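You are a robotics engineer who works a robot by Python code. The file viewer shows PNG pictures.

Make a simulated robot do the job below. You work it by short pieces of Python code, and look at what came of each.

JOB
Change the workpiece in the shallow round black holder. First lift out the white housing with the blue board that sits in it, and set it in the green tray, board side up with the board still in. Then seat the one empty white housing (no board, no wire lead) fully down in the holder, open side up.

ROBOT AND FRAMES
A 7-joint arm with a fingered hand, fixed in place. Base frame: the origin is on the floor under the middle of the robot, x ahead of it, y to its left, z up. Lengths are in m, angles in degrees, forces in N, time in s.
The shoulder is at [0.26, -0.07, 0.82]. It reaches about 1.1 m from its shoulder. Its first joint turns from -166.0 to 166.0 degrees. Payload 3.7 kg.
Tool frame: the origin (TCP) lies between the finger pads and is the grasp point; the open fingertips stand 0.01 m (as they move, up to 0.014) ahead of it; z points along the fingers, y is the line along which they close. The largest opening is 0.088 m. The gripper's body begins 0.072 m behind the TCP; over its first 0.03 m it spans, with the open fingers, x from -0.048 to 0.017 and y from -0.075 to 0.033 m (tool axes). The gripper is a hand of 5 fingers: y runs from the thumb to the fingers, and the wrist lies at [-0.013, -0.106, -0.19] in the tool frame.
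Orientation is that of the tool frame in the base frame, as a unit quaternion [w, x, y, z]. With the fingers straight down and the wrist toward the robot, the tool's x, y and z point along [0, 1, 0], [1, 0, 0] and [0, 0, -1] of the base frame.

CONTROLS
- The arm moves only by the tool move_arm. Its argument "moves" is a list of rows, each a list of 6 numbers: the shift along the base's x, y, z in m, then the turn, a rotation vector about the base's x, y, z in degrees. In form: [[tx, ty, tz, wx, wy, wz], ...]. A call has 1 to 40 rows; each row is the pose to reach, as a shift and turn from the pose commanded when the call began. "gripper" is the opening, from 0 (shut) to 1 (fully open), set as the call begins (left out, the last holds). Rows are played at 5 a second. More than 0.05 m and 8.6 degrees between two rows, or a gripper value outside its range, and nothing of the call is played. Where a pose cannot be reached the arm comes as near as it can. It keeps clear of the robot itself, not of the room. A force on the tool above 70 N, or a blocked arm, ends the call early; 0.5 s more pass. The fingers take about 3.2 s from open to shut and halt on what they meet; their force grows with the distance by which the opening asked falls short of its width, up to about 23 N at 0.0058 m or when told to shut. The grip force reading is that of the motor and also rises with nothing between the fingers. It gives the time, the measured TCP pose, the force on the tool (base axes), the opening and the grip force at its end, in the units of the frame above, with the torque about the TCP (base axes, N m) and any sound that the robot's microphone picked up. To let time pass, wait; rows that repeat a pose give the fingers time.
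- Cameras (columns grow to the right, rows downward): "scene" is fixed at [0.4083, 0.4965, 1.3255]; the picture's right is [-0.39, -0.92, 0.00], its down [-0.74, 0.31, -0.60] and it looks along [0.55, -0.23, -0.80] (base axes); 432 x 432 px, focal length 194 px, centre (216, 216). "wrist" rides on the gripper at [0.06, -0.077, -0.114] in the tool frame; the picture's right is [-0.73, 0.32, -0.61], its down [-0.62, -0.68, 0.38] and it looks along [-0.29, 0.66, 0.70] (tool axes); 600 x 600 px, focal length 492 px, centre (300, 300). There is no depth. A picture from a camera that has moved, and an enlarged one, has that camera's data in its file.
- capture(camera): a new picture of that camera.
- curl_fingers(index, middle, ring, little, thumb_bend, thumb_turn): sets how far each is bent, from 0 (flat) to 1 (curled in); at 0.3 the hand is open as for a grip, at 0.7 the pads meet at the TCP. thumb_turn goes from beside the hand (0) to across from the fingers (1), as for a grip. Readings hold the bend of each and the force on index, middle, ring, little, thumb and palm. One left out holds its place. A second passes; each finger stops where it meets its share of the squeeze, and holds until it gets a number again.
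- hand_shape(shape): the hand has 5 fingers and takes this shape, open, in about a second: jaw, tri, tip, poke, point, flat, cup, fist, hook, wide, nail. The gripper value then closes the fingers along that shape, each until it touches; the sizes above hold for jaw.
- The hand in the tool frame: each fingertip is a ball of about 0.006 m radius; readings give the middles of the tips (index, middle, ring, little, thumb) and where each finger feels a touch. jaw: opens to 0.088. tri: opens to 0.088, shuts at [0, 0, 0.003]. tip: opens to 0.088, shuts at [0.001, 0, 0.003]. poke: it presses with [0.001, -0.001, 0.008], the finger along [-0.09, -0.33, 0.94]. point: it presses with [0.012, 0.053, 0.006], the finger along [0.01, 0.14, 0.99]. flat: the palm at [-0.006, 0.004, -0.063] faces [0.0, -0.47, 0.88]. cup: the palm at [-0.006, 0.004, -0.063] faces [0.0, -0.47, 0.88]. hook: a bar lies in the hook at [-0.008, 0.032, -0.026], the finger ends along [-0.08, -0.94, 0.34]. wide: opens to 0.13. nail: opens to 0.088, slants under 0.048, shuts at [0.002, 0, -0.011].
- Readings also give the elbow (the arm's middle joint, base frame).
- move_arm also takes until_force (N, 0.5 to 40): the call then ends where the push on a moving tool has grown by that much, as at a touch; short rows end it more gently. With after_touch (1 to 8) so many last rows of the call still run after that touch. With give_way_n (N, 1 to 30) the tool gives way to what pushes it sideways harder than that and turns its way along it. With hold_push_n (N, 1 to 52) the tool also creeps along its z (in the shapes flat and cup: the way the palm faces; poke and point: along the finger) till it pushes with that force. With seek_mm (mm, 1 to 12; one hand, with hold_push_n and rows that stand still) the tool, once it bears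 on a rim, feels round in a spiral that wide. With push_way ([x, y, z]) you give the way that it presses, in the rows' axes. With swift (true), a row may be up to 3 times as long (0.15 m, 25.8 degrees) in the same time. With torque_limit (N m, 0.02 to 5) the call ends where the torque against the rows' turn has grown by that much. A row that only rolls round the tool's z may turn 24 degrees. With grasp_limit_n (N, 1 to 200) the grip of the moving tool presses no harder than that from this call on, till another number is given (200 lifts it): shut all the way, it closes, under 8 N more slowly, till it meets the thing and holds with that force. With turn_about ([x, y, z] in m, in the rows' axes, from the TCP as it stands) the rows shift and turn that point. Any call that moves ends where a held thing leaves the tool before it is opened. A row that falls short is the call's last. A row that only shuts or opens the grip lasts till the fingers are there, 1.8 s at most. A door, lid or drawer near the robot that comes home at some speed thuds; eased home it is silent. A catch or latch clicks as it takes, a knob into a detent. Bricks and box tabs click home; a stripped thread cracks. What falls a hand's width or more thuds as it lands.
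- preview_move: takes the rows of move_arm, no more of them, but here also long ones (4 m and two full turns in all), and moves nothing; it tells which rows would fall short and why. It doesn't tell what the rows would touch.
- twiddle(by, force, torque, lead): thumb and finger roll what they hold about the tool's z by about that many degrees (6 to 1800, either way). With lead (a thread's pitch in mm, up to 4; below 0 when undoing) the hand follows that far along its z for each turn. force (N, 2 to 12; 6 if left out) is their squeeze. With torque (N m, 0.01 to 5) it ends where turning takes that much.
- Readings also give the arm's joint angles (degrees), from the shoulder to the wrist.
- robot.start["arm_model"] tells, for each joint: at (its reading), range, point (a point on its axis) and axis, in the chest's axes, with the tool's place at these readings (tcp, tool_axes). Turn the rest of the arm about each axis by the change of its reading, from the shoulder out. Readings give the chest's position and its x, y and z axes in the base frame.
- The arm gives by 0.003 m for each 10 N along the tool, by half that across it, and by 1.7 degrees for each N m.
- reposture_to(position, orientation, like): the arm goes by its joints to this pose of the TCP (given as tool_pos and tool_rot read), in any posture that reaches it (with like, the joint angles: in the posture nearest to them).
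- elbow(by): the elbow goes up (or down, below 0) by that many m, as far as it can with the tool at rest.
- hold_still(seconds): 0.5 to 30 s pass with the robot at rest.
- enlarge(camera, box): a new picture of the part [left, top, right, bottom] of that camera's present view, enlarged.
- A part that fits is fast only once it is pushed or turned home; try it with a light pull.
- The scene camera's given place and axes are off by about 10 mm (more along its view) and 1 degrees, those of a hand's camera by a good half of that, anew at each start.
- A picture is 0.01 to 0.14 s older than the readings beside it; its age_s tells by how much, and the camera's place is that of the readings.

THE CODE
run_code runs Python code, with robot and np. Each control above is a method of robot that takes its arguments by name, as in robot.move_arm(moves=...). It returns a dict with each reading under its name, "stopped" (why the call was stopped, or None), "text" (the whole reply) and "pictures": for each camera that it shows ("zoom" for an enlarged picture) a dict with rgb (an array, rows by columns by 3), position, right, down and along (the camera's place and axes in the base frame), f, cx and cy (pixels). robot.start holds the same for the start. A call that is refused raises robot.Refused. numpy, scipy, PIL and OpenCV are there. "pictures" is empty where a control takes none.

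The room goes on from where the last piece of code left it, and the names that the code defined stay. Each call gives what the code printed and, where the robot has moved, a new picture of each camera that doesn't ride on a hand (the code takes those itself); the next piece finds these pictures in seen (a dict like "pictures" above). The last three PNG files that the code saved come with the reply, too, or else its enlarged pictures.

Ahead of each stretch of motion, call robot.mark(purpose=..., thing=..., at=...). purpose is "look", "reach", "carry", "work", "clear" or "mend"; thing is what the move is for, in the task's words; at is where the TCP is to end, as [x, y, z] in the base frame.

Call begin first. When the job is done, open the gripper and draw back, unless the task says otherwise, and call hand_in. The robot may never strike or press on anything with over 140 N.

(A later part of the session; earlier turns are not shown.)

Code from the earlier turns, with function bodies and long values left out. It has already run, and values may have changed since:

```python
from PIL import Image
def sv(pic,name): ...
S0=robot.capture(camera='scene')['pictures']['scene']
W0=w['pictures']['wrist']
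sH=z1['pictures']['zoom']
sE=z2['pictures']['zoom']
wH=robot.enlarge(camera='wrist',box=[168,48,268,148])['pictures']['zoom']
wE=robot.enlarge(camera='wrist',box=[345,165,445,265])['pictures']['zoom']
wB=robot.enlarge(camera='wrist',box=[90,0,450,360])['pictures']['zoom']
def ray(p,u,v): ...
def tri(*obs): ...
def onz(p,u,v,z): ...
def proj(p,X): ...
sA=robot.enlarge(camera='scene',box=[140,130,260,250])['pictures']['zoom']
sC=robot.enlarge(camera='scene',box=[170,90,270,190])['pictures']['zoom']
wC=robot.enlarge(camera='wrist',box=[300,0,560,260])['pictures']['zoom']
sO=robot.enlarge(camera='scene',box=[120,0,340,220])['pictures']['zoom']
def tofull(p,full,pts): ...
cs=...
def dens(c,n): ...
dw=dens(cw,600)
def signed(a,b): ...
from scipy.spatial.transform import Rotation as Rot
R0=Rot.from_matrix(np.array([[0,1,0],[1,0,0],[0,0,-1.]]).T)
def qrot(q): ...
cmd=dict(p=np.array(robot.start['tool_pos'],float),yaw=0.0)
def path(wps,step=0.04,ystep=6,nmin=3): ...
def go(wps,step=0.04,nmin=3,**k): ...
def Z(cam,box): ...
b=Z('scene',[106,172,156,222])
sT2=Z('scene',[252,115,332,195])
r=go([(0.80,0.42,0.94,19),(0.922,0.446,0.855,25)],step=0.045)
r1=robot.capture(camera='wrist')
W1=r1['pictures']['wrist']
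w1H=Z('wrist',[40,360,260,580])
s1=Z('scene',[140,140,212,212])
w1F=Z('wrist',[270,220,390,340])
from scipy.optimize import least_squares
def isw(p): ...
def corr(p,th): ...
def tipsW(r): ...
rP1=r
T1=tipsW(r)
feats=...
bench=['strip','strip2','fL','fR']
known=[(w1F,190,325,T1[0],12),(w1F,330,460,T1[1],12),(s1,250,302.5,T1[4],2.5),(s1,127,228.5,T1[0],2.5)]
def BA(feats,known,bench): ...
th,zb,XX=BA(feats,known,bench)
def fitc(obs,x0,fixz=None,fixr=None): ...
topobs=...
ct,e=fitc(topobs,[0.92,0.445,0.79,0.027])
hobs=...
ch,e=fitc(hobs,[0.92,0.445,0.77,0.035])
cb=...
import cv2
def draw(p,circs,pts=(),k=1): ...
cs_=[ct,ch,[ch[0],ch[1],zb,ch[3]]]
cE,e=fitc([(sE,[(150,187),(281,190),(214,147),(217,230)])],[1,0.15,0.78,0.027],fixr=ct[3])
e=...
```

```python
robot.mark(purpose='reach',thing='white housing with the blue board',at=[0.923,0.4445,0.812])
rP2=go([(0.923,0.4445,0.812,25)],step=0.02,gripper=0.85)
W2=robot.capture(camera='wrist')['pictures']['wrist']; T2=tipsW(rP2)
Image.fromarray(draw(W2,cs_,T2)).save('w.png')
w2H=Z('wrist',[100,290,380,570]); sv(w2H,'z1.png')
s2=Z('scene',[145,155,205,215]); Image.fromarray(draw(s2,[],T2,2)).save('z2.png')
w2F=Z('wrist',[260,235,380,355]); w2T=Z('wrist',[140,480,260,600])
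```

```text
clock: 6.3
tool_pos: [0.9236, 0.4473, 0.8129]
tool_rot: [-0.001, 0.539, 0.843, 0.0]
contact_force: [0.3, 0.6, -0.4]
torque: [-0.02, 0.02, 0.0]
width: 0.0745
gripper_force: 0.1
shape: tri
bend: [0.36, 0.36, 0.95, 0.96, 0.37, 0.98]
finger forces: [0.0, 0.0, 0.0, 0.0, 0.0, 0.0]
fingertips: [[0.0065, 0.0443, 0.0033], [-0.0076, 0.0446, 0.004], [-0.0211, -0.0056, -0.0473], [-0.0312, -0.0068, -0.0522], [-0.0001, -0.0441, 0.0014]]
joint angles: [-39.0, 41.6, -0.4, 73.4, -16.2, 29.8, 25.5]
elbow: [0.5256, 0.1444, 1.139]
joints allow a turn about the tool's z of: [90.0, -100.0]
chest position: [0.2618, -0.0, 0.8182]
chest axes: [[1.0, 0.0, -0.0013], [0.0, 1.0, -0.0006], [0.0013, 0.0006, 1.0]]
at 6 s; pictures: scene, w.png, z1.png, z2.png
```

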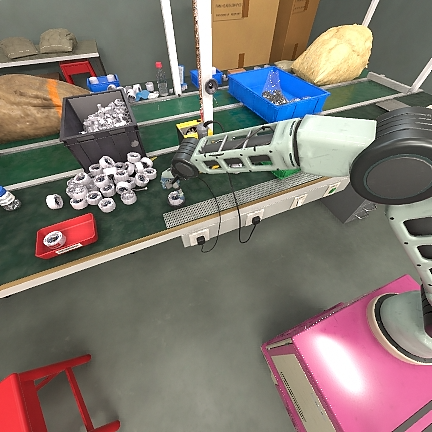

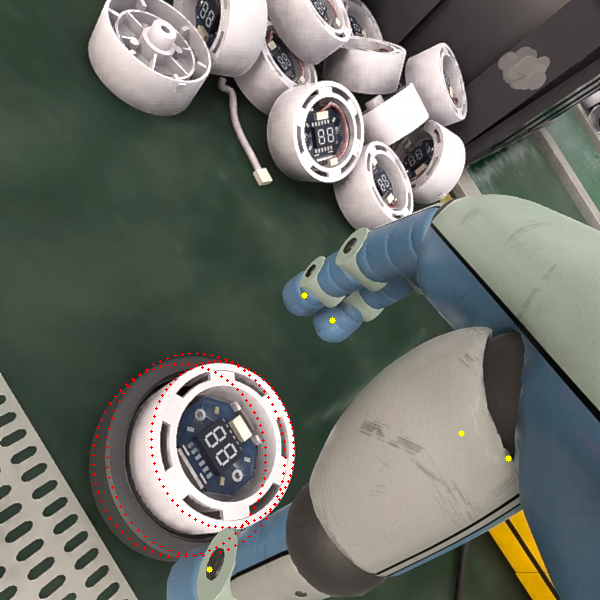

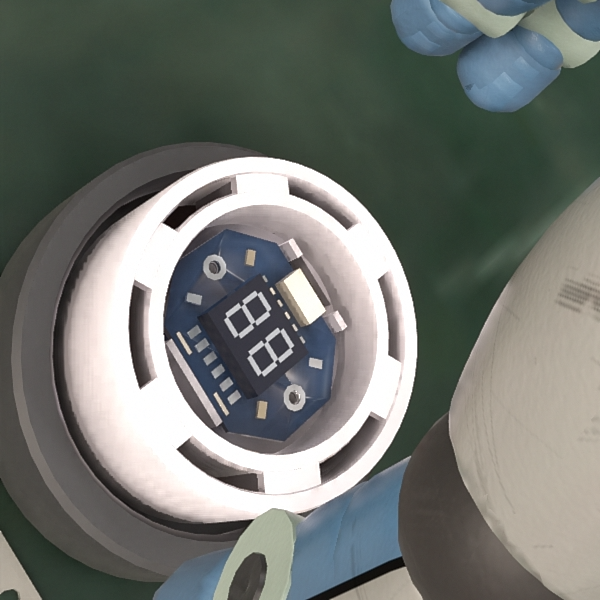

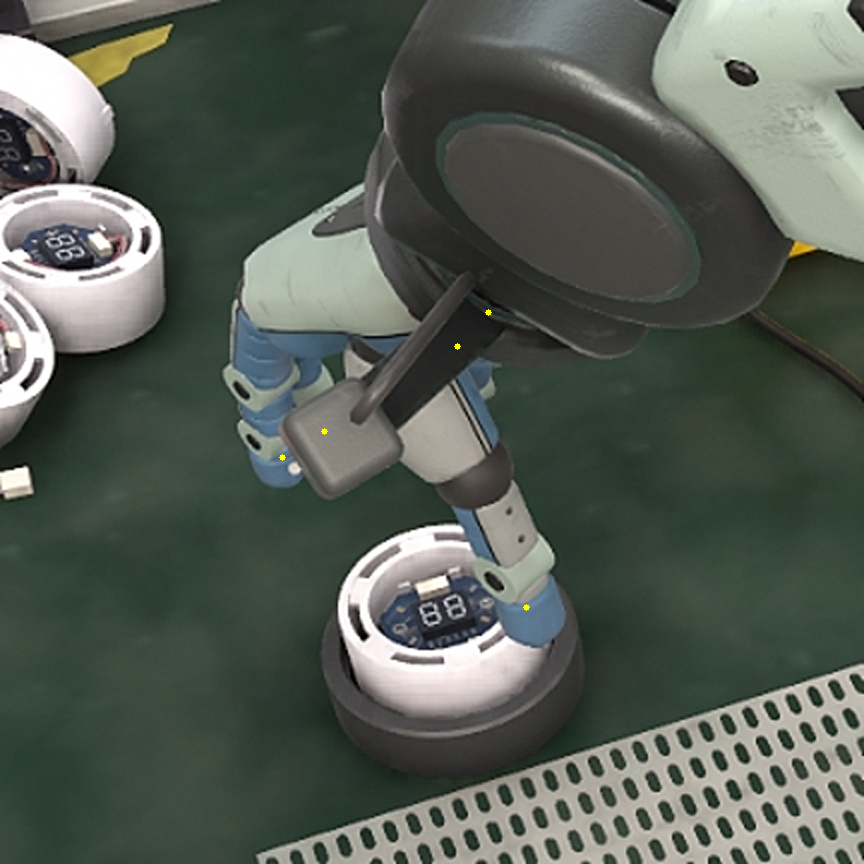

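```python
feats['scrL'].append((w2H,214.5,267)); feats['scrR'].append((w2H,294.5,398)); feats['88'].append((w2H,259.5,333))
feats['conn'].append((W2,263,177)); feats['p88'].append((W2,326,136)); feats['p88b'].append((W2,382,181))
known2=known+[(s2,530/2,616/2,T2[4],2.5),(s2,277/2,463/2,T2[0],2.5),(W2,299,299,T2[0],3),(W2,330,325,T2[1],3),(W2,196,587,T2[4],8)]
th,zb,XX=BA(feats,known2,bench)
topobs.append((w2H,[(255,157),(416,345),(265,515),(112,345),(160,218),(365,208),(370,460),(155,463)]))
ct,e=fitc(topobs,[0.92,0.445,0.79,0.027]);print('top',ct,e)
c2,e=fitc(topobs[-1:],[0.92,0.445,0.79,0.027],fixr=ct[3]);print('top from W2',c2,e)
Image.fromarray(np.hstack([draw(w2F,[],T2),draw(w2T,[],T2)])).save('z1.png')
```

```text
scrL [0.9269 0.4564 0.7732] [-0.1 -0.4  0.3  0.3  0.2  0.2 -0.1 -0.4]
scrR [0.9269 0.4324 0.7732] [ 0.1 -0.1  0.4  0.5 -0.   0.1 -0.3 -0.4]
88 [0.9254 0.4444 0.7768] [ 0.1 -0.1  0.3  0.3  0.1  0.1 -0.3 -0.3]
conn [1.0477 0.5422 0.7491] [ 0.1  0.1  0.   0.6 -0.2 -0.3 -0.3 -0.3]
strip [0.8876 0.5093 0.7487] [ 0.1 -0.1 -0.2 -0.1]
strip2 [0.8212 0.5088 0.7486] [ 0.3 -0.  -0.1 -0.3]
fL [1.0535 0.3301 0.7487] [ 0.2 -0.2 -0.3 -0.2]
fR [1.0575 0.2109 0.7492] [-0.  -0.2 -0.4  0.3]
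tip [1.0257 0.2922 0.7739] [-0.   0.   0.1  0. ]
so1 [0.818  0.4403 0.6626] [-0.2  0.3  0.3 -0. ]
so2 [0.8173 0.3578 0.6637] [-0.2  0.2  0.2  0. ]
sw [0.9991 0.2895 0.9332] [ 0.2 -0.2 -0.3 -0.1]
mk [1.0191 0.2891 0.8273] [-0.6  0.5  0.7  0.2]
top [0.9939 0.2631 0.9993] [ 0.1 -0.  -0.1 -0. ]
p88 [1.0783 0.5433 0.778 ] [-0.2  0.2 -0.1  0.   0.3 -0.1]
p88b [1.1154 0.51   0.7723] [-0.3  0.8 -0.4  0.1  0.5 -0.2]
hub [1.0114 0.6118 0.7775] [-0.1  0.1 -0.1 -0.1]
spk [1.2328 0.1718 1.0124] [ 0.1  0.  -0.2  0.1]
known [-0.5792  1.435 ]
known [-0.6867 -0.2635]
known [-1.0467  0.1791]
known [1.0698 0.7105]
known [-0.6518 -0.7264]
known [ 1.1724 -0.5293]
known [ 1.1182 -0.6823]
known [ 0.3442 -0.7258]
known [ 0.3909 -0.1541]
th [ 0.0038  0.0032  0.0008  0.0035 -0.0055 -0.0052  0.0074 -0.0025  0.012
  0.0052  0.0002  0.0008] 
sd [0.003  0.0037 0.0033 0.0056 0.0042 0.0044 0.0007 0.0007 0.0026 0.0022
 0.003  0.0038] zb 0.7488057392234799 0.003438773969577425 sd X0 [0.0023 0.0006 0.0026]
top [0.9272 0.4443 0.7801 0.0262] 2.0269944391358883
top from W2 [0.9275 0.4437 0.7791 0.0262] 1.5311743284263657
at 6 s; pictures: z1.png
```

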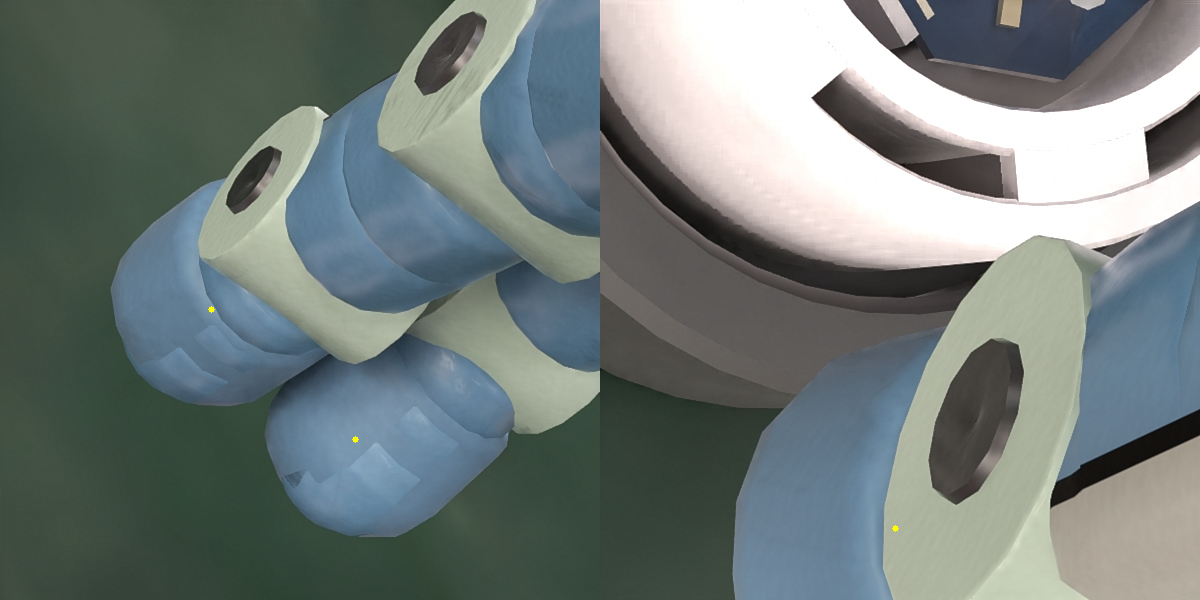

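```python
robot.mark(purpose='reach',thing='white housing with the blue board',at=[0.926,0.444,0.779])
rP3=go([(0.926,0.4425,0.779,25)],step=0.015)
W3=robot.capture(camera='wrist')['pictures']['wrist']; T3=tipsW(rP3)
Image.fromarray(draw(W3,[ct],T3)).save('w.png')
w3H=Z('wrist',[130,250,430,550]); sv(w3H,'z1.png')
s3=Z('scene',[150,165,200,215]); Image.fromarray(draw(s3,[],T3,2)).save('z2.png')
print(qrot(rP3['tool_rot']).inv().apply(ct[:3]-rP3['tool_pos']))
```

```text
clock: 7.5
tool_pos: [0.9235, 0.4437, 0.7785]
tool_rot: [-0.001, 0.539, 0.843, 0.0]
contact_force: [0.3, -1.1, -0.2]
torque: [-0.02, 0.05, 0.04]
width: 0.0745
gripper_force: 0.1
shape: tri
bend: [0.36, 0.36, 0.95, 0.96, 0.37, 0.98]
finger forces: [0.0, 0.0, 0.2, 0.0, 0.0, 0.1]
fingertips: [[0.0065, 0.0443, 0.0033], [-0.0076, 0.0446, 0.004], [-0.0211, -0.0056, -0.0473], [-0.0312, -0.0068, -0.0522], [-0.0001, -0.0441, 0.0014]]
joint angles: [-39.3, 43.1, -1.3, 75.6, -16.6, 26.0, 26.4]
elbow: [0.5309, 0.1514, 1.1329]
joints allow a turn about the tool's z of: [90.0, -110.0]
chest position: [0.2618, -0.0, 0.8182]
chest axes: [[1.0, 0.0, -0.0013], [0.0, 1.0, -0.0006], [0.0013, 0.0006, 1.0]]
[-0.001   0.0036 -0.0016]
at 8 s; pictures: scene, w.png, z1.png, z2.png
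```

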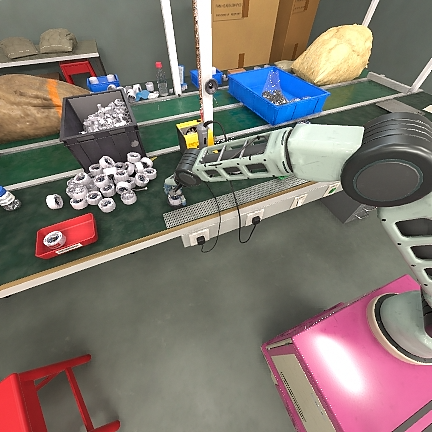

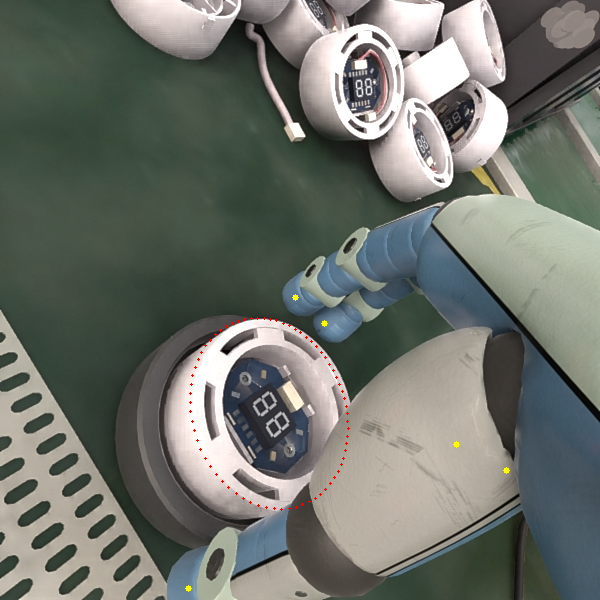

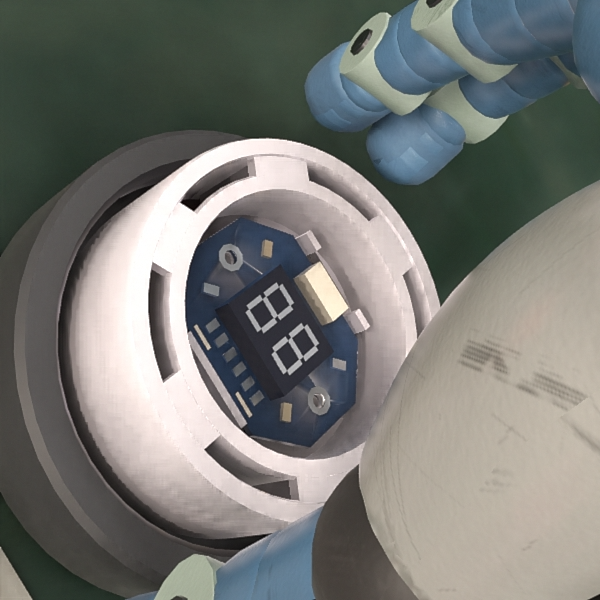

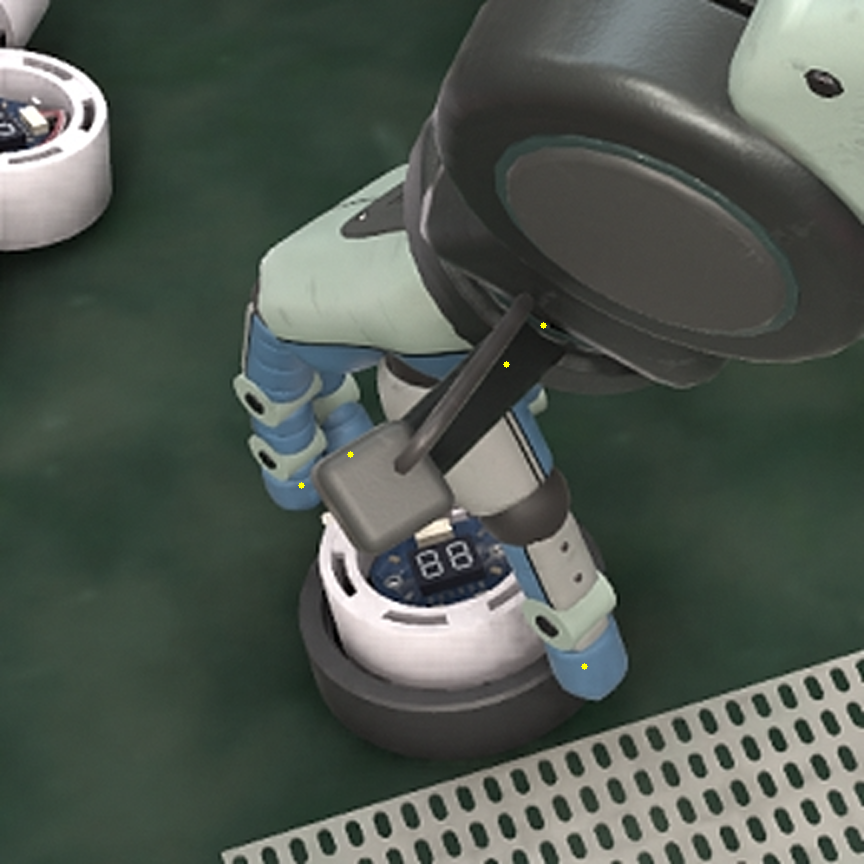

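```python
def Ryaw(y): return Rot.from_euler('z',y,degrees=True)*R0
for Wk,rk,y in [(W0,robot.start,0),(W1,rP1,25),(W2,rP2,25),(W3,rP3,25)]:
    print(Wk['position']-Ryaw(y).apply([0.06,-0.077,-0.114]),rk['tool_pos'])
robot.mark(purpose='reach',thing='white housing with the blue board',at=[0.926,0.444,0.779])
rG=robot.move_arm(moves=[[0,0,0,0,0,0]],gripper=0.0,grasp_limit_n=12); print(rG['text'])
W4=robot.capture(camera='wrist')['pictures']['wrist']
Image.fromarray(draw(W4,[ct],tipsW(rG))).save('w.png')
w4H=Z('wrist',[130,250,430,550])
s4=Z('scene',[150,165,200,215]); Image.fromarray(draw(s4,[],[],2)).save('z2.png')
```

```text
[0.4683 0.3367 1.0237] [0.4686, 0.3362, 1.0265]
[0.9204 0.4477 0.8537] [0.9208, 0.4468, 0.8537]
[0.923  0.4477 0.8123] [0.9236, 0.4473, 0.8129]
[0.9247 0.4432 0.7787] [0.9235, 0.4437, 0.7785]
clock: 9.4
tool_pos: [0.9235, 0.4437, 0.7786]
tool_rot: [-0.001, 0.539, 0.843, 0.0]
contact_force: [0.0, 0.2, 0.3]
mean force: [-0.11, 0.01, -0.05]
torque: [0.02, 0.0, 0.03]
width: 0.0454
gripper_force: 12.1
shape: tri
bend: [0.48, 0.5, 0.98, 0.99, 0.5, 1.0]
finger forces: [6.0, 5.7, 0.1, 0.0, 11.7, 0.0]
fingertips: [[0.0074, 0.03, 0.0031], [-0.0078, 0.0286, 0.0025], [-0.0213, -0.0062, -0.0507], [-0.0299, -0.0076, -0.0554], [-0.0002, -0.0301, 0.0018]]
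touch: [[0.0065, 0.0252, 0.0026], [-0.007, 0.0249, 0.0035], -, -, [0.0, -0.026, 0.0018]]
joint angles: [-39.3, 43.1, -1.3, 75.6, -16.6, 26.0, 26.4]
elbow: [0.5309, 0.1514, 1.1329]
joints allow a turn about the tool's z of: [90.0, -110.0]
chest position: [0.2618, -0.0, 0.8182]
chest axes: [[1.0, 0.0, -0.0013], [0.0, 1.0, -0.0006], [0.0013, 0.0006, 1.0]]
at 9 s; pictures: scene, w.png, z2.png
```

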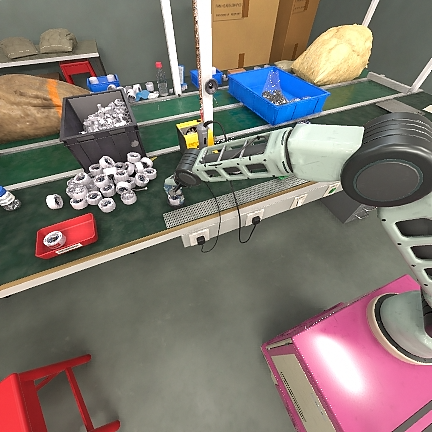

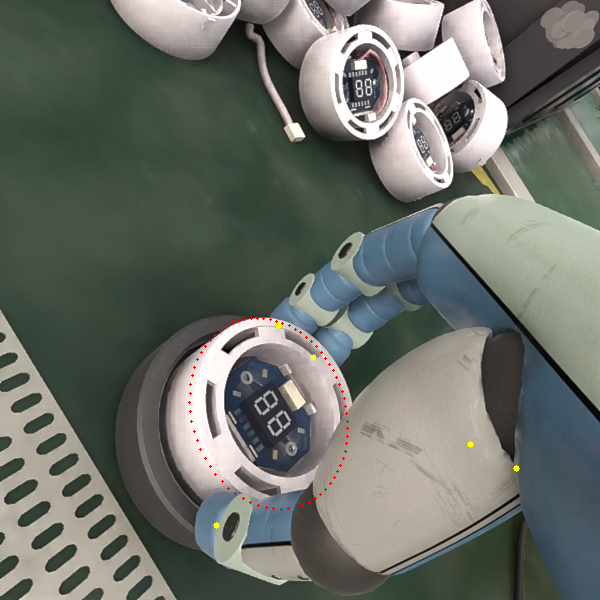

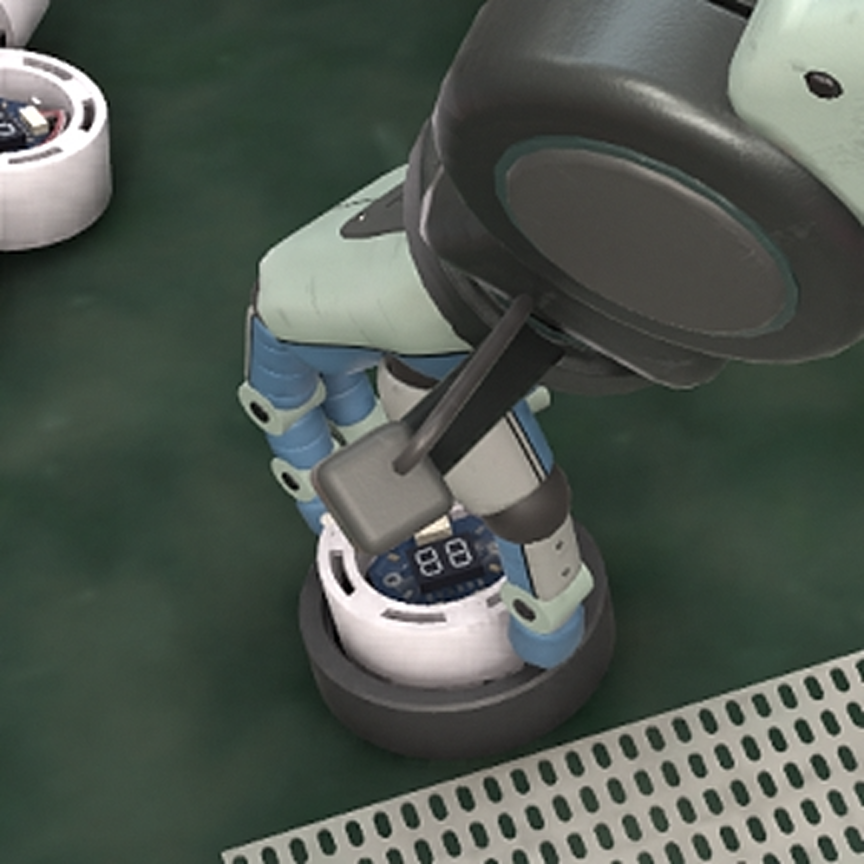

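```python
robot.mark(purpose='carry',thing='white housing with the blue board',at=[0.924,0.4425,0.835])
rL=go([(0.926,0.4425,0.80,25),(0.924,0.4425,0.835,25)],step=0.015)
W5=robot.capture(camera='wrist')['pictures']['wrist']; sv(W5,'w.png')
w5H=Z('wrist',[50,340,300,590]); sv(w5H,'z1.png')
w5G=Z('wrist',[130,250,430,550])
s5=Z('scene',[150,165,200,215]); Image.fromarray(draw(s5,[],[],2)).save('z2.png')
```

```text
clock: 11.1
tool_pos: [0.9244, 0.4433, 0.8352]
tool_rot: [-0.001, 0.539, 0.843, 0.0]
contact_force: [0.3, -0.9, 0.0]
torque: [0.0, 0.03, 0.0]
width: 0.0456
gripper_force: 12.2
shape: tri
bend: [0.48, 0.5, 1.0, 1.0, 0.5, 1.0]
finger forces: [6.2, 5.7, 0.0, 0.0, 11.8, 0.0]
fingertips: [[0.0074, 0.03, 0.0031], [-0.0078, 0.0286, 0.0025], [-0.0211, -0.0058, -0.0537], [-0.031, -0.006, -0.0588], [0.0016, -0.0305, 0.0037]]
touch: [[0.0061, 0.0255, 0.0024], [-0.0066, 0.0251, 0.0029], -, -, [-0.001, -0.0258, 0.0026]]
joint angles: [-38.4, 40.3, 0.2, 72.6, -15.6, 31.7, 24.4]
elbow: [0.5203, 0.1398, 1.1452]
joints allow a turn about the tool's z of: [90.0, -100.0]
chest position: [0.2618, -0.0, 0.8182]
chest axes: [[1.0, 0.0, -0.0013], [0.0, 1.0, -0.0006], [0.0013, 0.0006, 1.0]]
at 11 s; pictures: scene, w.png, z1.png, z2.png
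```

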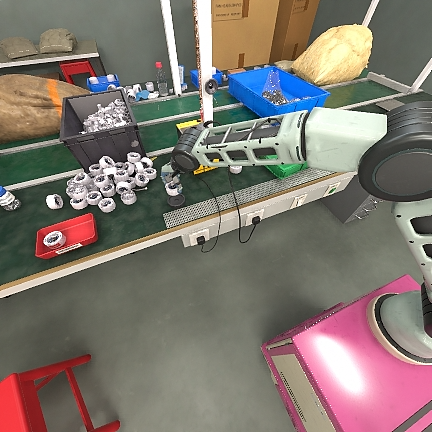

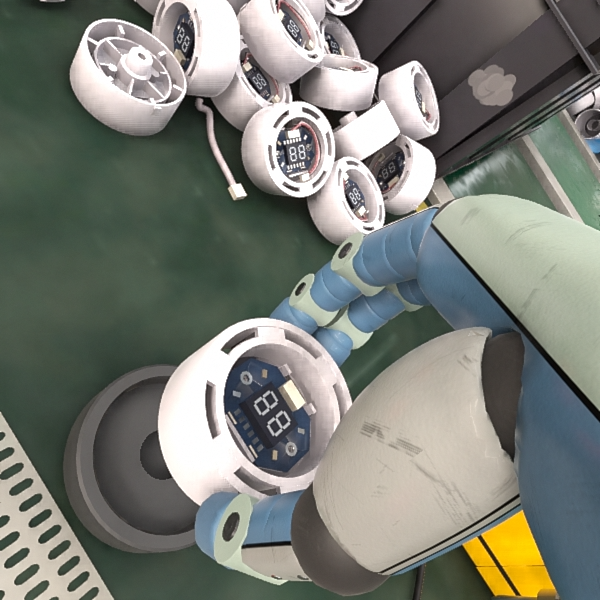

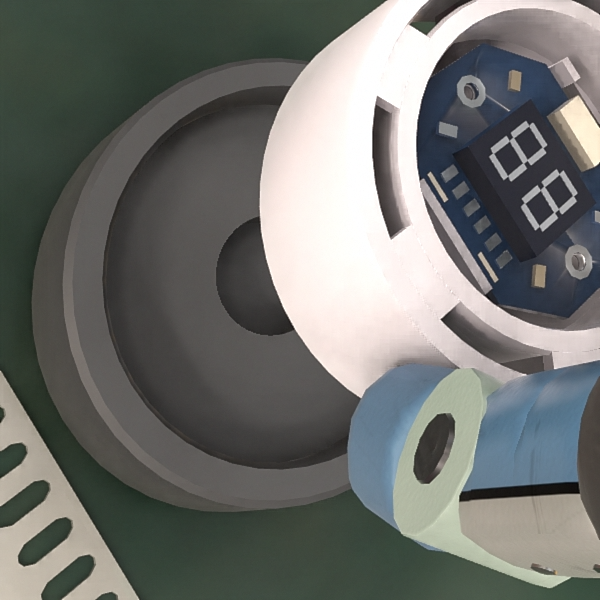

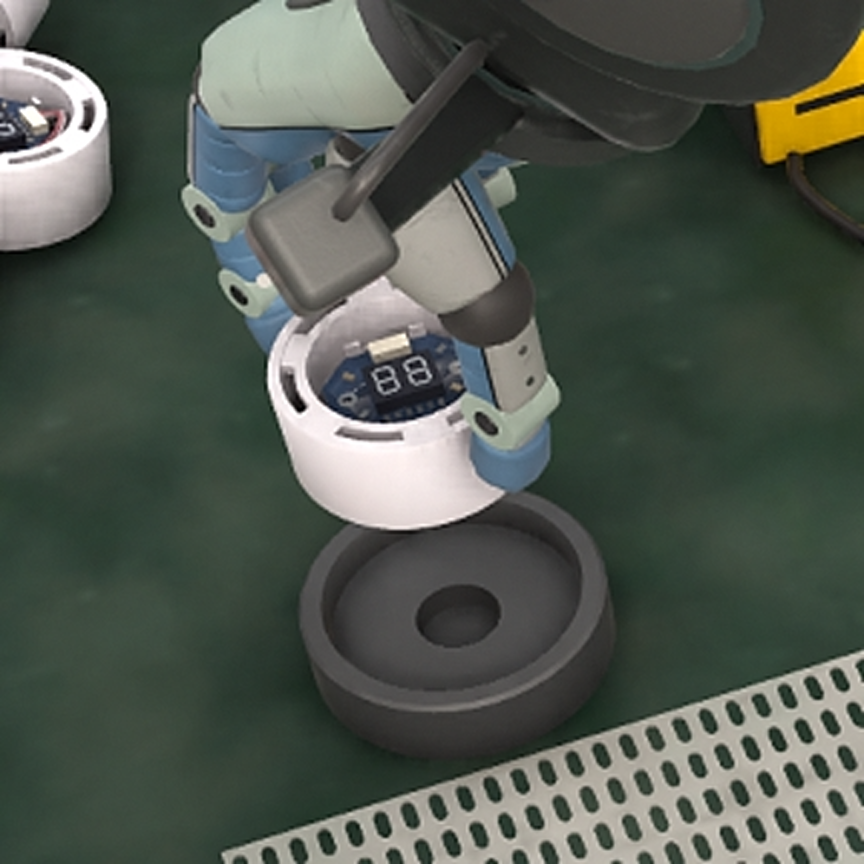

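```python
th=th*0.55+0.45*np.array([0.0025,0.004,-0.004,0.0015,-0.0026,-0.0008,0.0065,-0.0024,0.0063,0.003,0.0002,0.0047]); zb=0.751
ct,e=fitc(topobs,[0.92,0.445,0.79,0.027]);print('top',ct,e)
q=corr(sT2,th)
bot=[onz(q,u/2,v/2,zb) for u,v in [(55,480),(310,699),(733,510)]];print(bot)
for zz in (0.80,0.805,0.81):
    tp=np.array([onz(q,u/2,v/2,zz) for u,v in [(62,372),(343,603),(795,405),(492,212)]]);print(zz,tp[:,:2].ravel(),tp.mean(0))
for c,i in zip(cs[[1,3,4,5,6,7]],[14,84,118,172,212,277]): print(tri((corr(S0,th),*c),(corr(W0,th),*dw[i])))
wp=[(0.85,0.37,0.865,22),(0.805,0.225,0.875,17),(0.85,0.04,0.875,11),(0.962,-0.105,0.855,7)]
rows,X=path(wp,0.042);print(X);print(robot.preview_move(moves=rows)['text'])
```

```text
top [0.9246 0.4445 0.782  0.0262] 2.0992631306147382
[array([1.0354, 0.0215, 0.751 ]), array([ 0.8742, -0.0019,  0.751 ]), array([ 0.9041, -0.2381,  0.751 ])]
0.8 [ 1.0441  0.0226  0.874  -0.0012  0.9064 -0.246   1.0756 -0.2206] [ 0.975  -0.1113  0.8   ]
0.805 [ 1.038   0.0271  0.8695  0.0035  0.9016 -0.239   1.0692 -0.2137] [ 0.9696 -0.1055  0.805 ]
0.81 [ 1.0319  0.0316  0.865   0.0083  0.8968 -0.2319  1.0628 -0.2069] [ 0.9641 -0.0997  0.81  ]
(array([0.979 , 0.2516, 1.0023]), [np.float64(0.001394795552825541), np.float64(0.0013947955528255548)])
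(array([0.976 , 0.2236, 0.9515]), [np.float64(0.0013367912654927649), np.float64(0.0013367912654928735)])
(array([0.9451, 0.2295, 0.9308]), [np.float64(0.0013054256466113487), np.float64(0.0013054256466113099)])
(array([0.9308, 0.2307, 0.883 ]), [np.float64(0.0010507921704871004), np.float64(0.0010507921704872262)])
(array([0.9162, 0.2315, 0.8467]), [np.float64(0.0007912794107365836), np.float64(0.0007912794107363492)])
(array([0.8796, 0.2322, 0.7914]), [np.float64(0.0007269649747951296), np.float64(0.0007269649747950849)])
[[ 0.9179  0.4384  0.8376 24.8143]
 [ 0.9011  0.4262  0.8449 24.2724]
 [ 0.8774  0.4056  0.855  23.4051]
 [ 0.8536  0.3762  0.864  22.24  ]
 [ 0.8356  0.3412  0.8685 20.9372]
 [ 0.8207  0.3045  0.8718 19.6637]
 [ 0.8098  0.2664  0.8741 18.382 ]
 [ 0.805   0.2271  0.875  17.0702]
 [ 0.8076  0.1875  0.875  15.7442]
 [ 0.8148  0.1485  0.875  14.4442]
 [ 0.8252  0.1102  0.875  13.1882]
 [ 0.8377  0.0725  0.875  11.989 ]
 [ 0.8519  0.0354  0.875  10.8637]
 [ 0.8699  0.0001  0.8732  9.8348]
 [ 0.8924 -0.0324  0.8694  8.9122]
 [ 0.9174 -0.0618  0.8643  8.1072]
 [ 0.9403 -0.0851  0.8595  7.4971]
 [ 0.9563 -0.0999  0.8562  7.1244]
 [ 0.962  -0.105   0.855   7.    ]]
every row is in reach
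fingertips at the last pose, as now bent (base frame): [[0.99, -0.094, 0.852], [0.991, -0.109, 0.852], [0.959, -0.126, 0.909], [0.959, -0.136, 0.913], [0.931, -0.109, 0.852]]
at 11 s; pictures: scene
```

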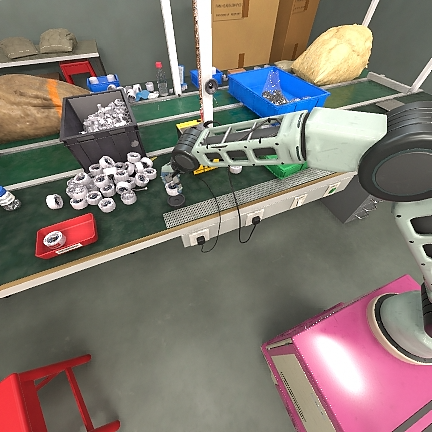

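```python
robot.mark(purpose='carry',thing='white housing with the blue board',at=[0.968,-0.105,0.777])
wp=[(0.85,0.37,0.865,22),(0.805,0.225,0.875,17),(0.85,0.04,0.875,11),(0.93,-0.07,0.865,8),(0.966,-0.105,0.835,7)]
rT=go(wp,0.042)
W6=robot.capture(camera='wrist')['pictures']['wrist']
tp=np.array([onz(q,u/2,v/2,0.805) for u,v in [(62,372),(343,603),(795,405),(492,212)]])
edge=[tp[i]+(tp[(i+1)%4]-tp[i])*t for i in range(4) for t in np.linspace(0,1,15)]
Image.fromarray(draw(W6,[],edge)).save('w.png')
s6=Z('scene',[240,100,340,200]); Image.fromarray(draw(s6,[],[],2)).save('z2.png')
```

```text
clock: 16.0
tool_pos: [0.9654, -0.1033, 0.8355]
tool_rot: [0.0, 0.662, 0.749, -0.001]
contact_force: [-0.1, -0.5, -0.3]
torque: [-0.01, 0.01, 0.03]
width: 0.0457
gripper_force: 11.5
shape: tri
bend: [0.48, 0.5, 1.0, 1.0, 0.5, 1.0]
finger forces: [6.2, 5.7, 0.0, 0.0, 11.9, 0.0]
fingertips: [[0.0074, 0.03, 0.0031], [-0.0078, 0.0286, 0.0025], [-0.021, -0.0041, -0.0547], [-0.0307, -0.0041, -0.0589], [-0.0001, -0.0302, 0.0021]]
touch: [[0.0061, 0.0264, 0.0026], [-0.0061, 0.0252, 0.0026], -, -, [-0.0002, -0.026, 0.0019]]
joint angles: [10.5, 25.4, 6.5, 98.7, 13.7, 20.3, -24.1]
elbow: [0.4961, -0.1093, 1.2222]
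joints allow a turn about the tool's z of: [170.0, -150.0]
chest position: [0.2618, -0.0009, 0.8182]
chest axes: [[1.0, 0.0, -0.0013], [0.0, 1.0, 0.0004], [0.0013, -0.0004, 1.0]]
at 16 s; pictures: scene, w.png, z2.png
```

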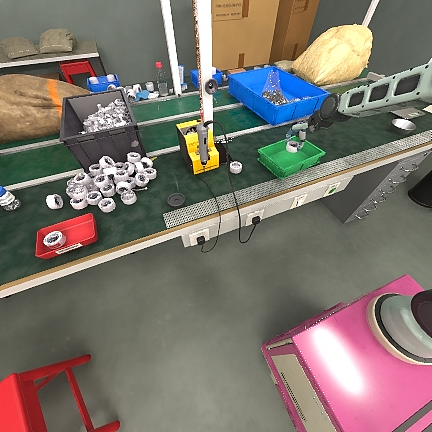

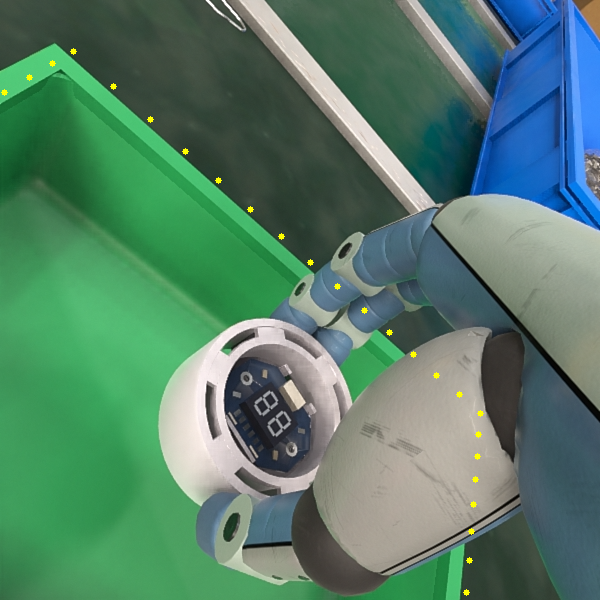

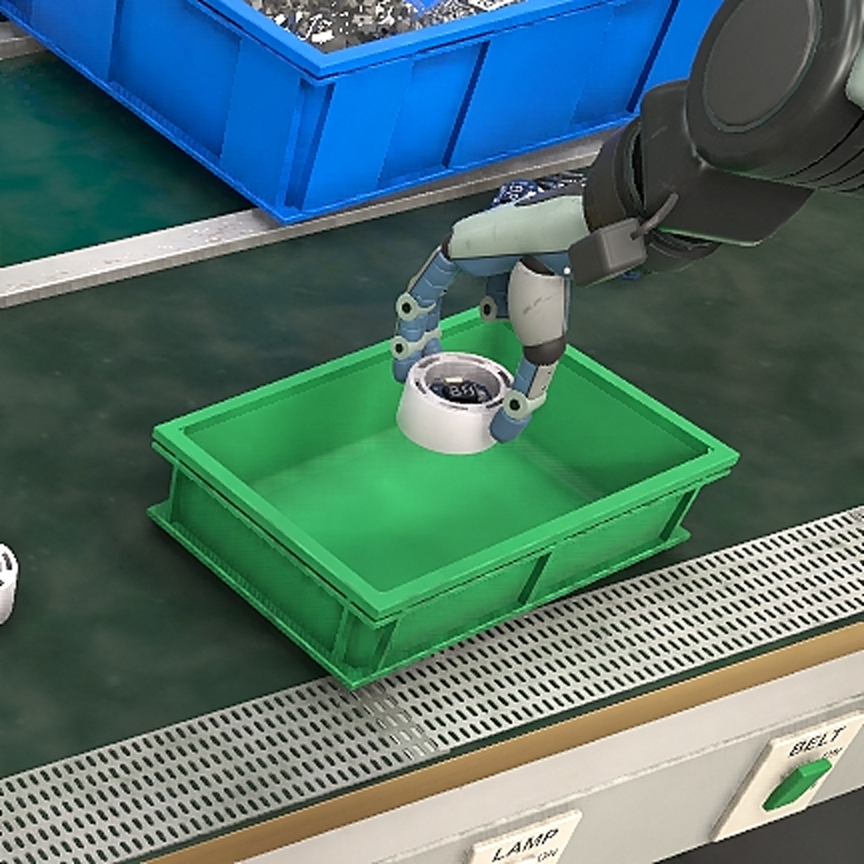

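```python
print(tri((corr(W6,th),55,43),(corr(sT2,th),31,186)))
robot.mark(purpose='carry',thing='white housing with the blue board',at=[0.962,-0.104,0.776])
dz=list(np.arange(0.005,0.0501,0.005))+list(np.arange(0.052,0.0701,0.002))
rows=[[-0.004*min(1,d/0.04),0,-float(d),0,0,0] for d in dz]
rD=robot.move_arm(moves=rows,until_force=2.5);print(rD['text'])
W7=robot.capture(camera='wrist')['pictures']['wrist'];sv(W7,'w.png')
s7=Z('scene',[255,115,335,195]); Image.fromarray(draw(s7,[],[],2)).save('z2.png')
```

```text
(array([1.0322, 0.0308, 0.8083]), [np.float64(0.0010951225565346717), np.float64(0.0010951225565347586)])
clock: 19.6
tool_pos: [0.9628, -0.1053, 0.7775]
tool_rot: [0.0, 0.662, 0.749, -0.001]
contact_force: [-0.9, 0.0, 2.0]
torque: [0.0, 0.01, -0.03]
width: 0.0457
gripper_force: 11.9
shape: tri
bend: [0.48, 0.5, 1.0, 1.0, 0.5, 1.0]
finger forces: [6.3, 5.8, 0.1, 0.1, 11.8, 0.0]
fingertips: [[0.0074, 0.03, 0.0031], [-0.0078, 0.0286, 0.0025], [-0.021, -0.0041, -0.0547], [-0.0307, -0.0041, -0.0589], [-0.0001, -0.0302, 0.0021]]
touch: [[0.0062, 0.0259, 0.0034], [-0.0071, 0.0246, 0.0029], -, -, [0.0002, -0.0262, 0.0018]]
joint angles: [12.9, 28.9, 9.4, 102.4, 14.8, 13.3, -26.6]
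elbow: [0.5152, -0.1242, 1.2094]
joints allow a turn about the tool's z of: [200.0, -180.0]
chest position: [0.2618, -0.0009, 0.8182]
chest axes: [[1.0, 0.0, -0.0012], [0.0, 1.0, 0.0005], [0.0012, -0.0005, 1.0]]
stopped in row 15: the force on the tool changed by as much as was asked; the commanded pose now lies on the row's line, as far along as the tool got
at 20 s; pictures: scene, w.png, z2.png
```

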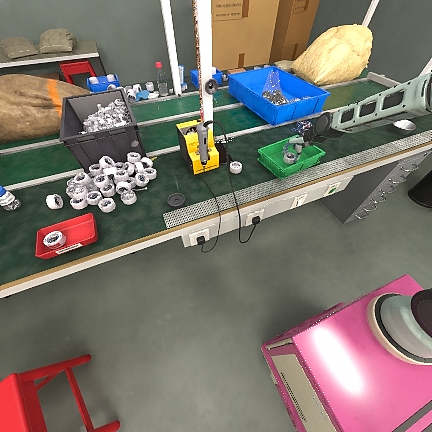

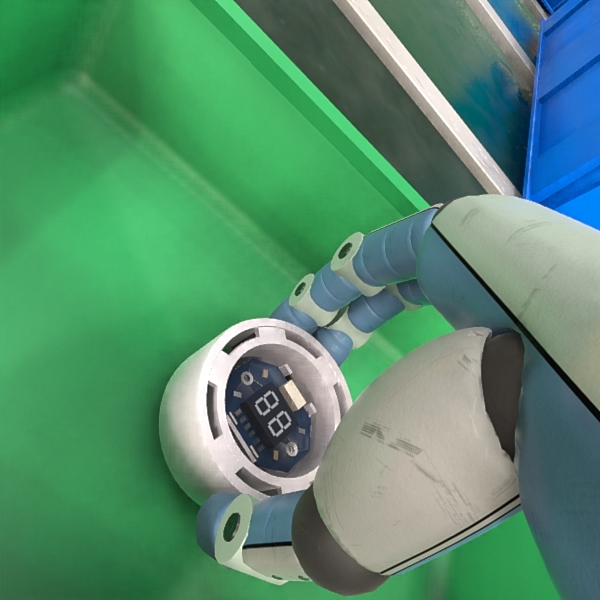

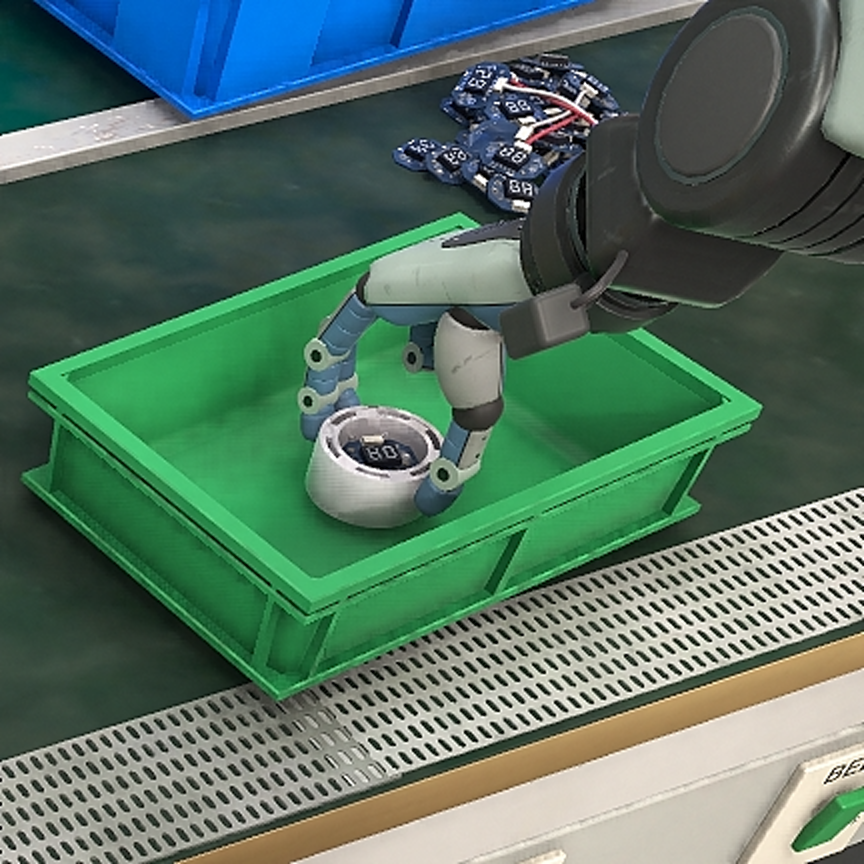

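```python
cmd['p']=np.array([0.962,-0.105,0.7772])
robot.mark(purpose='clear',thing='white housing with the blue board',at=[0.962,-0.105,0.777])
rO=robot.move_arm(moves=[[0,0,0,0,0,0]],gripper=0.82);print(rO['text'])
feats['trayc']=[(W6,55,43),(sT2,31,186)]
feats['scrL'].append((w3H,231,257)); feats['scrR'].append((w3H,318,400.5)); feats['88'].append((w3H,282.5,328))
feats['conn'].append((W3,294,131)); feats['conn'].append((W5,237,192))
feats['Ep1']=[(sE,191,180),(wE,331,280)];feats['Ep2']=[(sE,225,177),(wE,367,323)]
th_old=th.copy()
th,zb,XX=BA(feats,known2,bench)
cE,e=fitc([(sE,[(150,187),(281,190),(214,147),(217,230)])],[1,0.15,0.78,0.027],fixz=zb+0.025);print('E',cE,e)
th_new=th.copy(); th=th_old
cE,e=fitc([(sE,[(150,187),(281,190),(214,147),(217,230)])],[1,0.15,0.78,0.027],fixz=0.777);print('E old',cE,e)
print('held in tray by scene', onz(corr(s7,th),380/2,441/2,0.781), 'held above',onz(corr(s6,th),462/2,381/2,0.839))
s8=Z('scene',[255,115,335,195]); Image.fromarray(draw(s8,[],[],2)).save('z2.png')
```

```text
clock: 21.1
tool_pos: [0.961, -0.1046, 0.7786]
tool_rot: [0.0, 0.662, 0.749, -0.001]
contact_force: [-0.6, 0.4, -0.5]
mean force: [0.18, -0.12, 0.63]
torque: [0.03, -0.01, -0.04]
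width: 0.0728
gripper_force: 0.1
shape: tri
bend: [0.37, 0.37, 0.96, 0.98, 0.37, 0.98]
finger forces: [0.1, 0.1, 0.1, 0.0, 0.0, 0.0]
fingertips: [[0.007, 0.0419, 0.0029], [-0.0084, 0.0425, 0.0033], [-0.0211, -0.0058, -0.0469], [-0.0309, -0.0075, -0.0531], [-0.0001, -0.0428, 0.0032]]
joint angles: [12.8, 28.9, 9.3, 102.5, 14.8, 13.2, -26.5]
elbow: [0.5172, -0.122, 1.2088]
joints allow a turn about the tool's z of: [200.0, -180.0]
chest position: [0.2618, -0.0009, 0.8182]
chest axes: [[1.0, 0.0, -0.0013], [0.0, 1.0, 0.0005], [0.0013, -0.0005, 1.0]]
scrL [0.9251 0.4564 0.7753] [ 0.  -0.4  0.8  0.8  0.2  0.1  0.5 -0.  -1.6 -0.7]
scrR [0.925  0.4325 0.7752] [ 0.1 -0.2  0.8  1.  -0.1 -0.1  0.3  0.1 -1.6 -0.6]
88 [0.9235 0.4445 0.7789] [ 0.2 -0.2  0.8  0.8 -0.1 -0.1  0.2  0.1 -1.7 -0.6]
conn [1.0441 0.5412 0.7525] [ 0.3  0.2  0.   1.1  0.1 -0.2 -0.1 -0.1 -1.   0.1  0.5 -1.4]
strip [0.8858 0.5093 0.7513] [ 0.1  0.  -0.1 -0.4]
strip2 [0.8195 0.5089 0.7512] [ 0.5  0.1 -0.  -0.5]
fL [1.0494 0.3303 0.7516] [ 0.2 -0.3 -0.5 -0. ]
fR [1.0524 0.212  0.7522] [ 0.  -0.5 -1.   0.5]
tip [1.0208 0.2929 0.7772] [ 0.1 -0.1 -0.1 -0. ]
so1 [0.8172 0.4408 0.6636] [-0.1  0.2  0.2 -0. ]
so2 [0.8159 0.3583 0.6652] [-0.   0.1  0.1  0. ]
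sw [0.9946 0.2899 0.9356] [ 0.3 -0.2 -0.3 -0.1]
mk [1.0144 0.2897 0.8303] [-0.5  0.4  0.6  0.2]
top [0.9892 0.2638 1.0014] [ 0.1 -0.1 -0.1 -0.1]
p88 [1.0744 0.5424 0.7812] [-0.2  0.4 -0.2  0.3  0.5 -0.2]
p88b [1.1109 0.5092 0.7757] [-0.3  1.  -0.7  0.3  0.8 -0.2]
hub [1.0088 0.6107 0.7807] [ 0. -0.  0.  0.]
spk [1.2222 0.1736 1.0151] [ 0.1  0.  -0.2  0.1]
trayc [1.0325 0.0307 0.8076] [ 0.3 -0.4  0.3  0.7]
Ep1 [1.021  0.1531 0.7706] [-0.1  0.   0.1  0.1]
Ep2 [1.0146 0.1409 0.7731] [-0.  0.  0.  0.]
known [-0.3567  1.6909]
known [-0.5921 -0.1529]
known [-1.1242  0.317 ]
known [0.807  0.9556]
known [-0.71 -0.65]
known [ 0.9279 -0.3296]
known [ 1.3215 -0.5052]
known [ 0.4421 -0.6765]
known [ 0.8332 -0.6795]
th [ 0.0027  0.0016 -0.      0.0004 -0.004  -0.0012  0.0071 -0.0029  0.01
  0.0043  0.0007  0.0026] 
sd [0.0028 0.0032 0.0031 0.0043 0.0038 0.0023 0.0006 0.0006 0.0028 0.0018
 0.0019 0.0024] zb 0.7515559229707609 0.003376589546805538 sd X0 [0.0024 0.0005 0.0026]
E [1.0061 0.1497 0.7766 0.0263] 0.1990806905031485
E old [1.0062 0.1496 0.777  0.0264] 0.16402099053780886
held in tray by scene [ 0.9671 -0.1063  0.781 ] held above [ 0.9706 -0.1047  0.839 ]
at 21 s; pictures: scene, z2.png
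```

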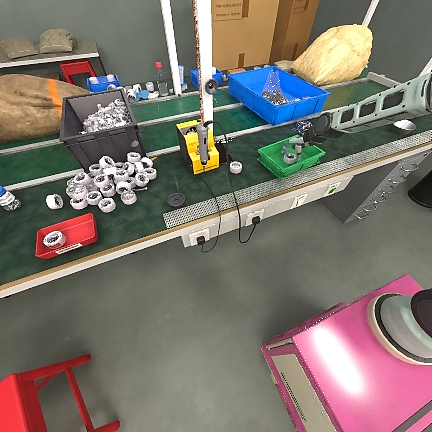

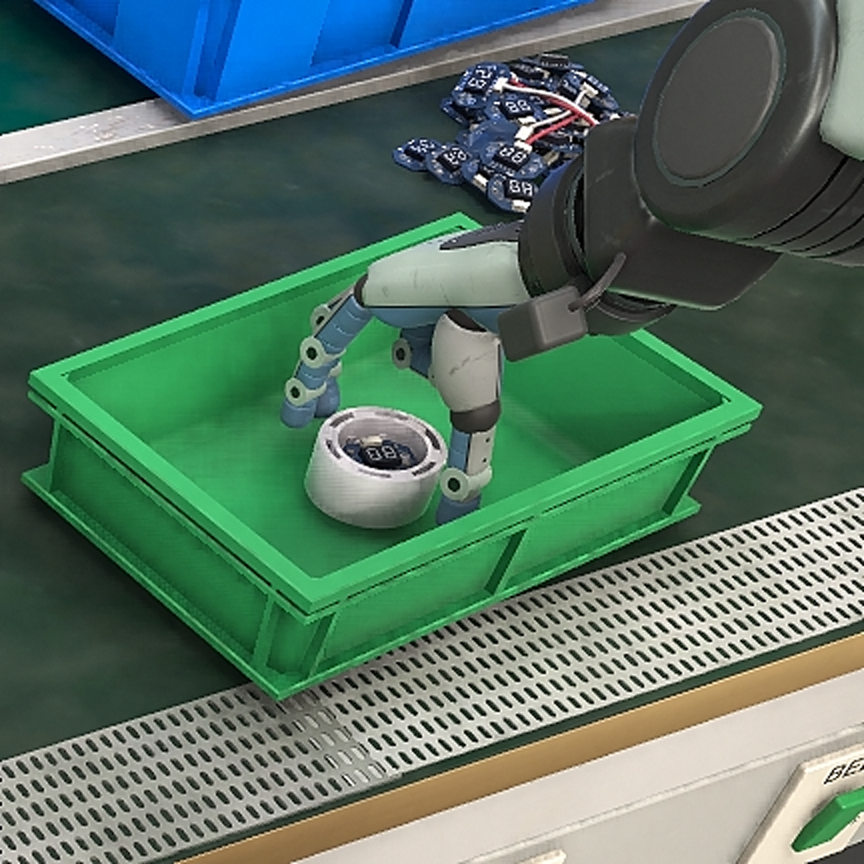

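```python
th=th_new
robot.mark(purpose='reach',thing='empty white housing',at=[1.002,0.149,0.815])
wp=[(0.962,-0.104,0.815,7.5),(0.968,-0.07,0.848,11),(0.985,0.04,0.855,22),(0.999,0.125,0.84,28),(1.002,0.149,0.815,29)]
rows,X=path(wp,0.032); pv=robot.preview_move(moves=rows)['text'];print(X,pv)
if 'every row is in reach' in pv:
    rE1=go(wp,0.032)
    W8=robot.capture(camera='wrist')['pictures']['wrist']
    Image.fromarray(draw(W8,[cE],tipsW(rE1))).save('w.png')
    w8H=Z('wrist',[90,290,370,570]); sv(w8H,'z1.png')
    s9=Z('scene',[195,105,285,195]); Image.fromarray(draw(s9,[],[],2)).save('z2.png')
```

```text
[[ 0.962  -0.105   0.7834  7.014 ]
 [ 0.962  -0.1046  0.8011  7.2016]
 [ 0.9628 -0.0994  0.8266  8.0905]
 [ 0.967  -0.0759  0.8462 10.4073]
 [ 0.972  -0.045   0.8512 13.6221]
 [ 0.9768 -0.0135  0.8535 16.9261]
 [ 0.9816  0.018   0.8547 20.0487]
 [ 0.9865  0.0494  0.8548 22.7665]
 [ 0.9919  0.0807  0.8515 25.1749]
 [ 0.9969  0.1108  0.8448 27.2136]
 [ 1.0002  0.1342  0.8337 28.4358]
 [ 1.0016  0.1454  0.8201 28.8878]
 [ 1.002   0.149   0.815  29.    ]] every row is in reach
fingertips at the last pose, as now bent (base frame): [[1.034, 0.176, 0.813], [1.042, 0.162, 0.813], [1.006, 0.128, 0.863], [1.01, 0.119, 0.869], [0.963, 0.128, 0.813]]
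clock: 24.2
tool_pos: [0.9992, 0.1484, 0.8153]
tool_rot: [0.0, 0.508, 0.862, 0.001]
contact_force: [0.1, 0.1, -0.7]
torque: [-0.01, 0.03, 0.01]
width: 0.0728
gripper_force: 0.0
shape: tri
bend: [0.37, 0.37, 0.95, 0.96, 0.37, 0.98]
finger forces: [0.0, 0.1, 0.0, 0.1, 0.1, 0.0]
fingertips: [[0.007, 0.0419, 0.0029], [-0.0084, 0.0425, 0.0033], [-0.0212, -0.0046, -0.0465], [-0.0316, -0.0066, -0.0518], [-0.0001, -0.0428, 0.0032]]
joint angles: [-5.7, 34.2, 11.5, 87.4, 7.8, 23.2, -21.9]
elbow: [0.5542, -0.032, 1.1831]
joints allow a turn about the tool's z of: [150.0, -120.0]
chest position: [0.2619, -0.0005, 0.8182]
chest axes: [[1.0, 0.0001, -0.0013], [-0.0001, 1.0, 0.0001], [0.0013, -0.0001, 1.0]]
at 24 s; pictures: scene, w.png, z1.png, z2.png
```

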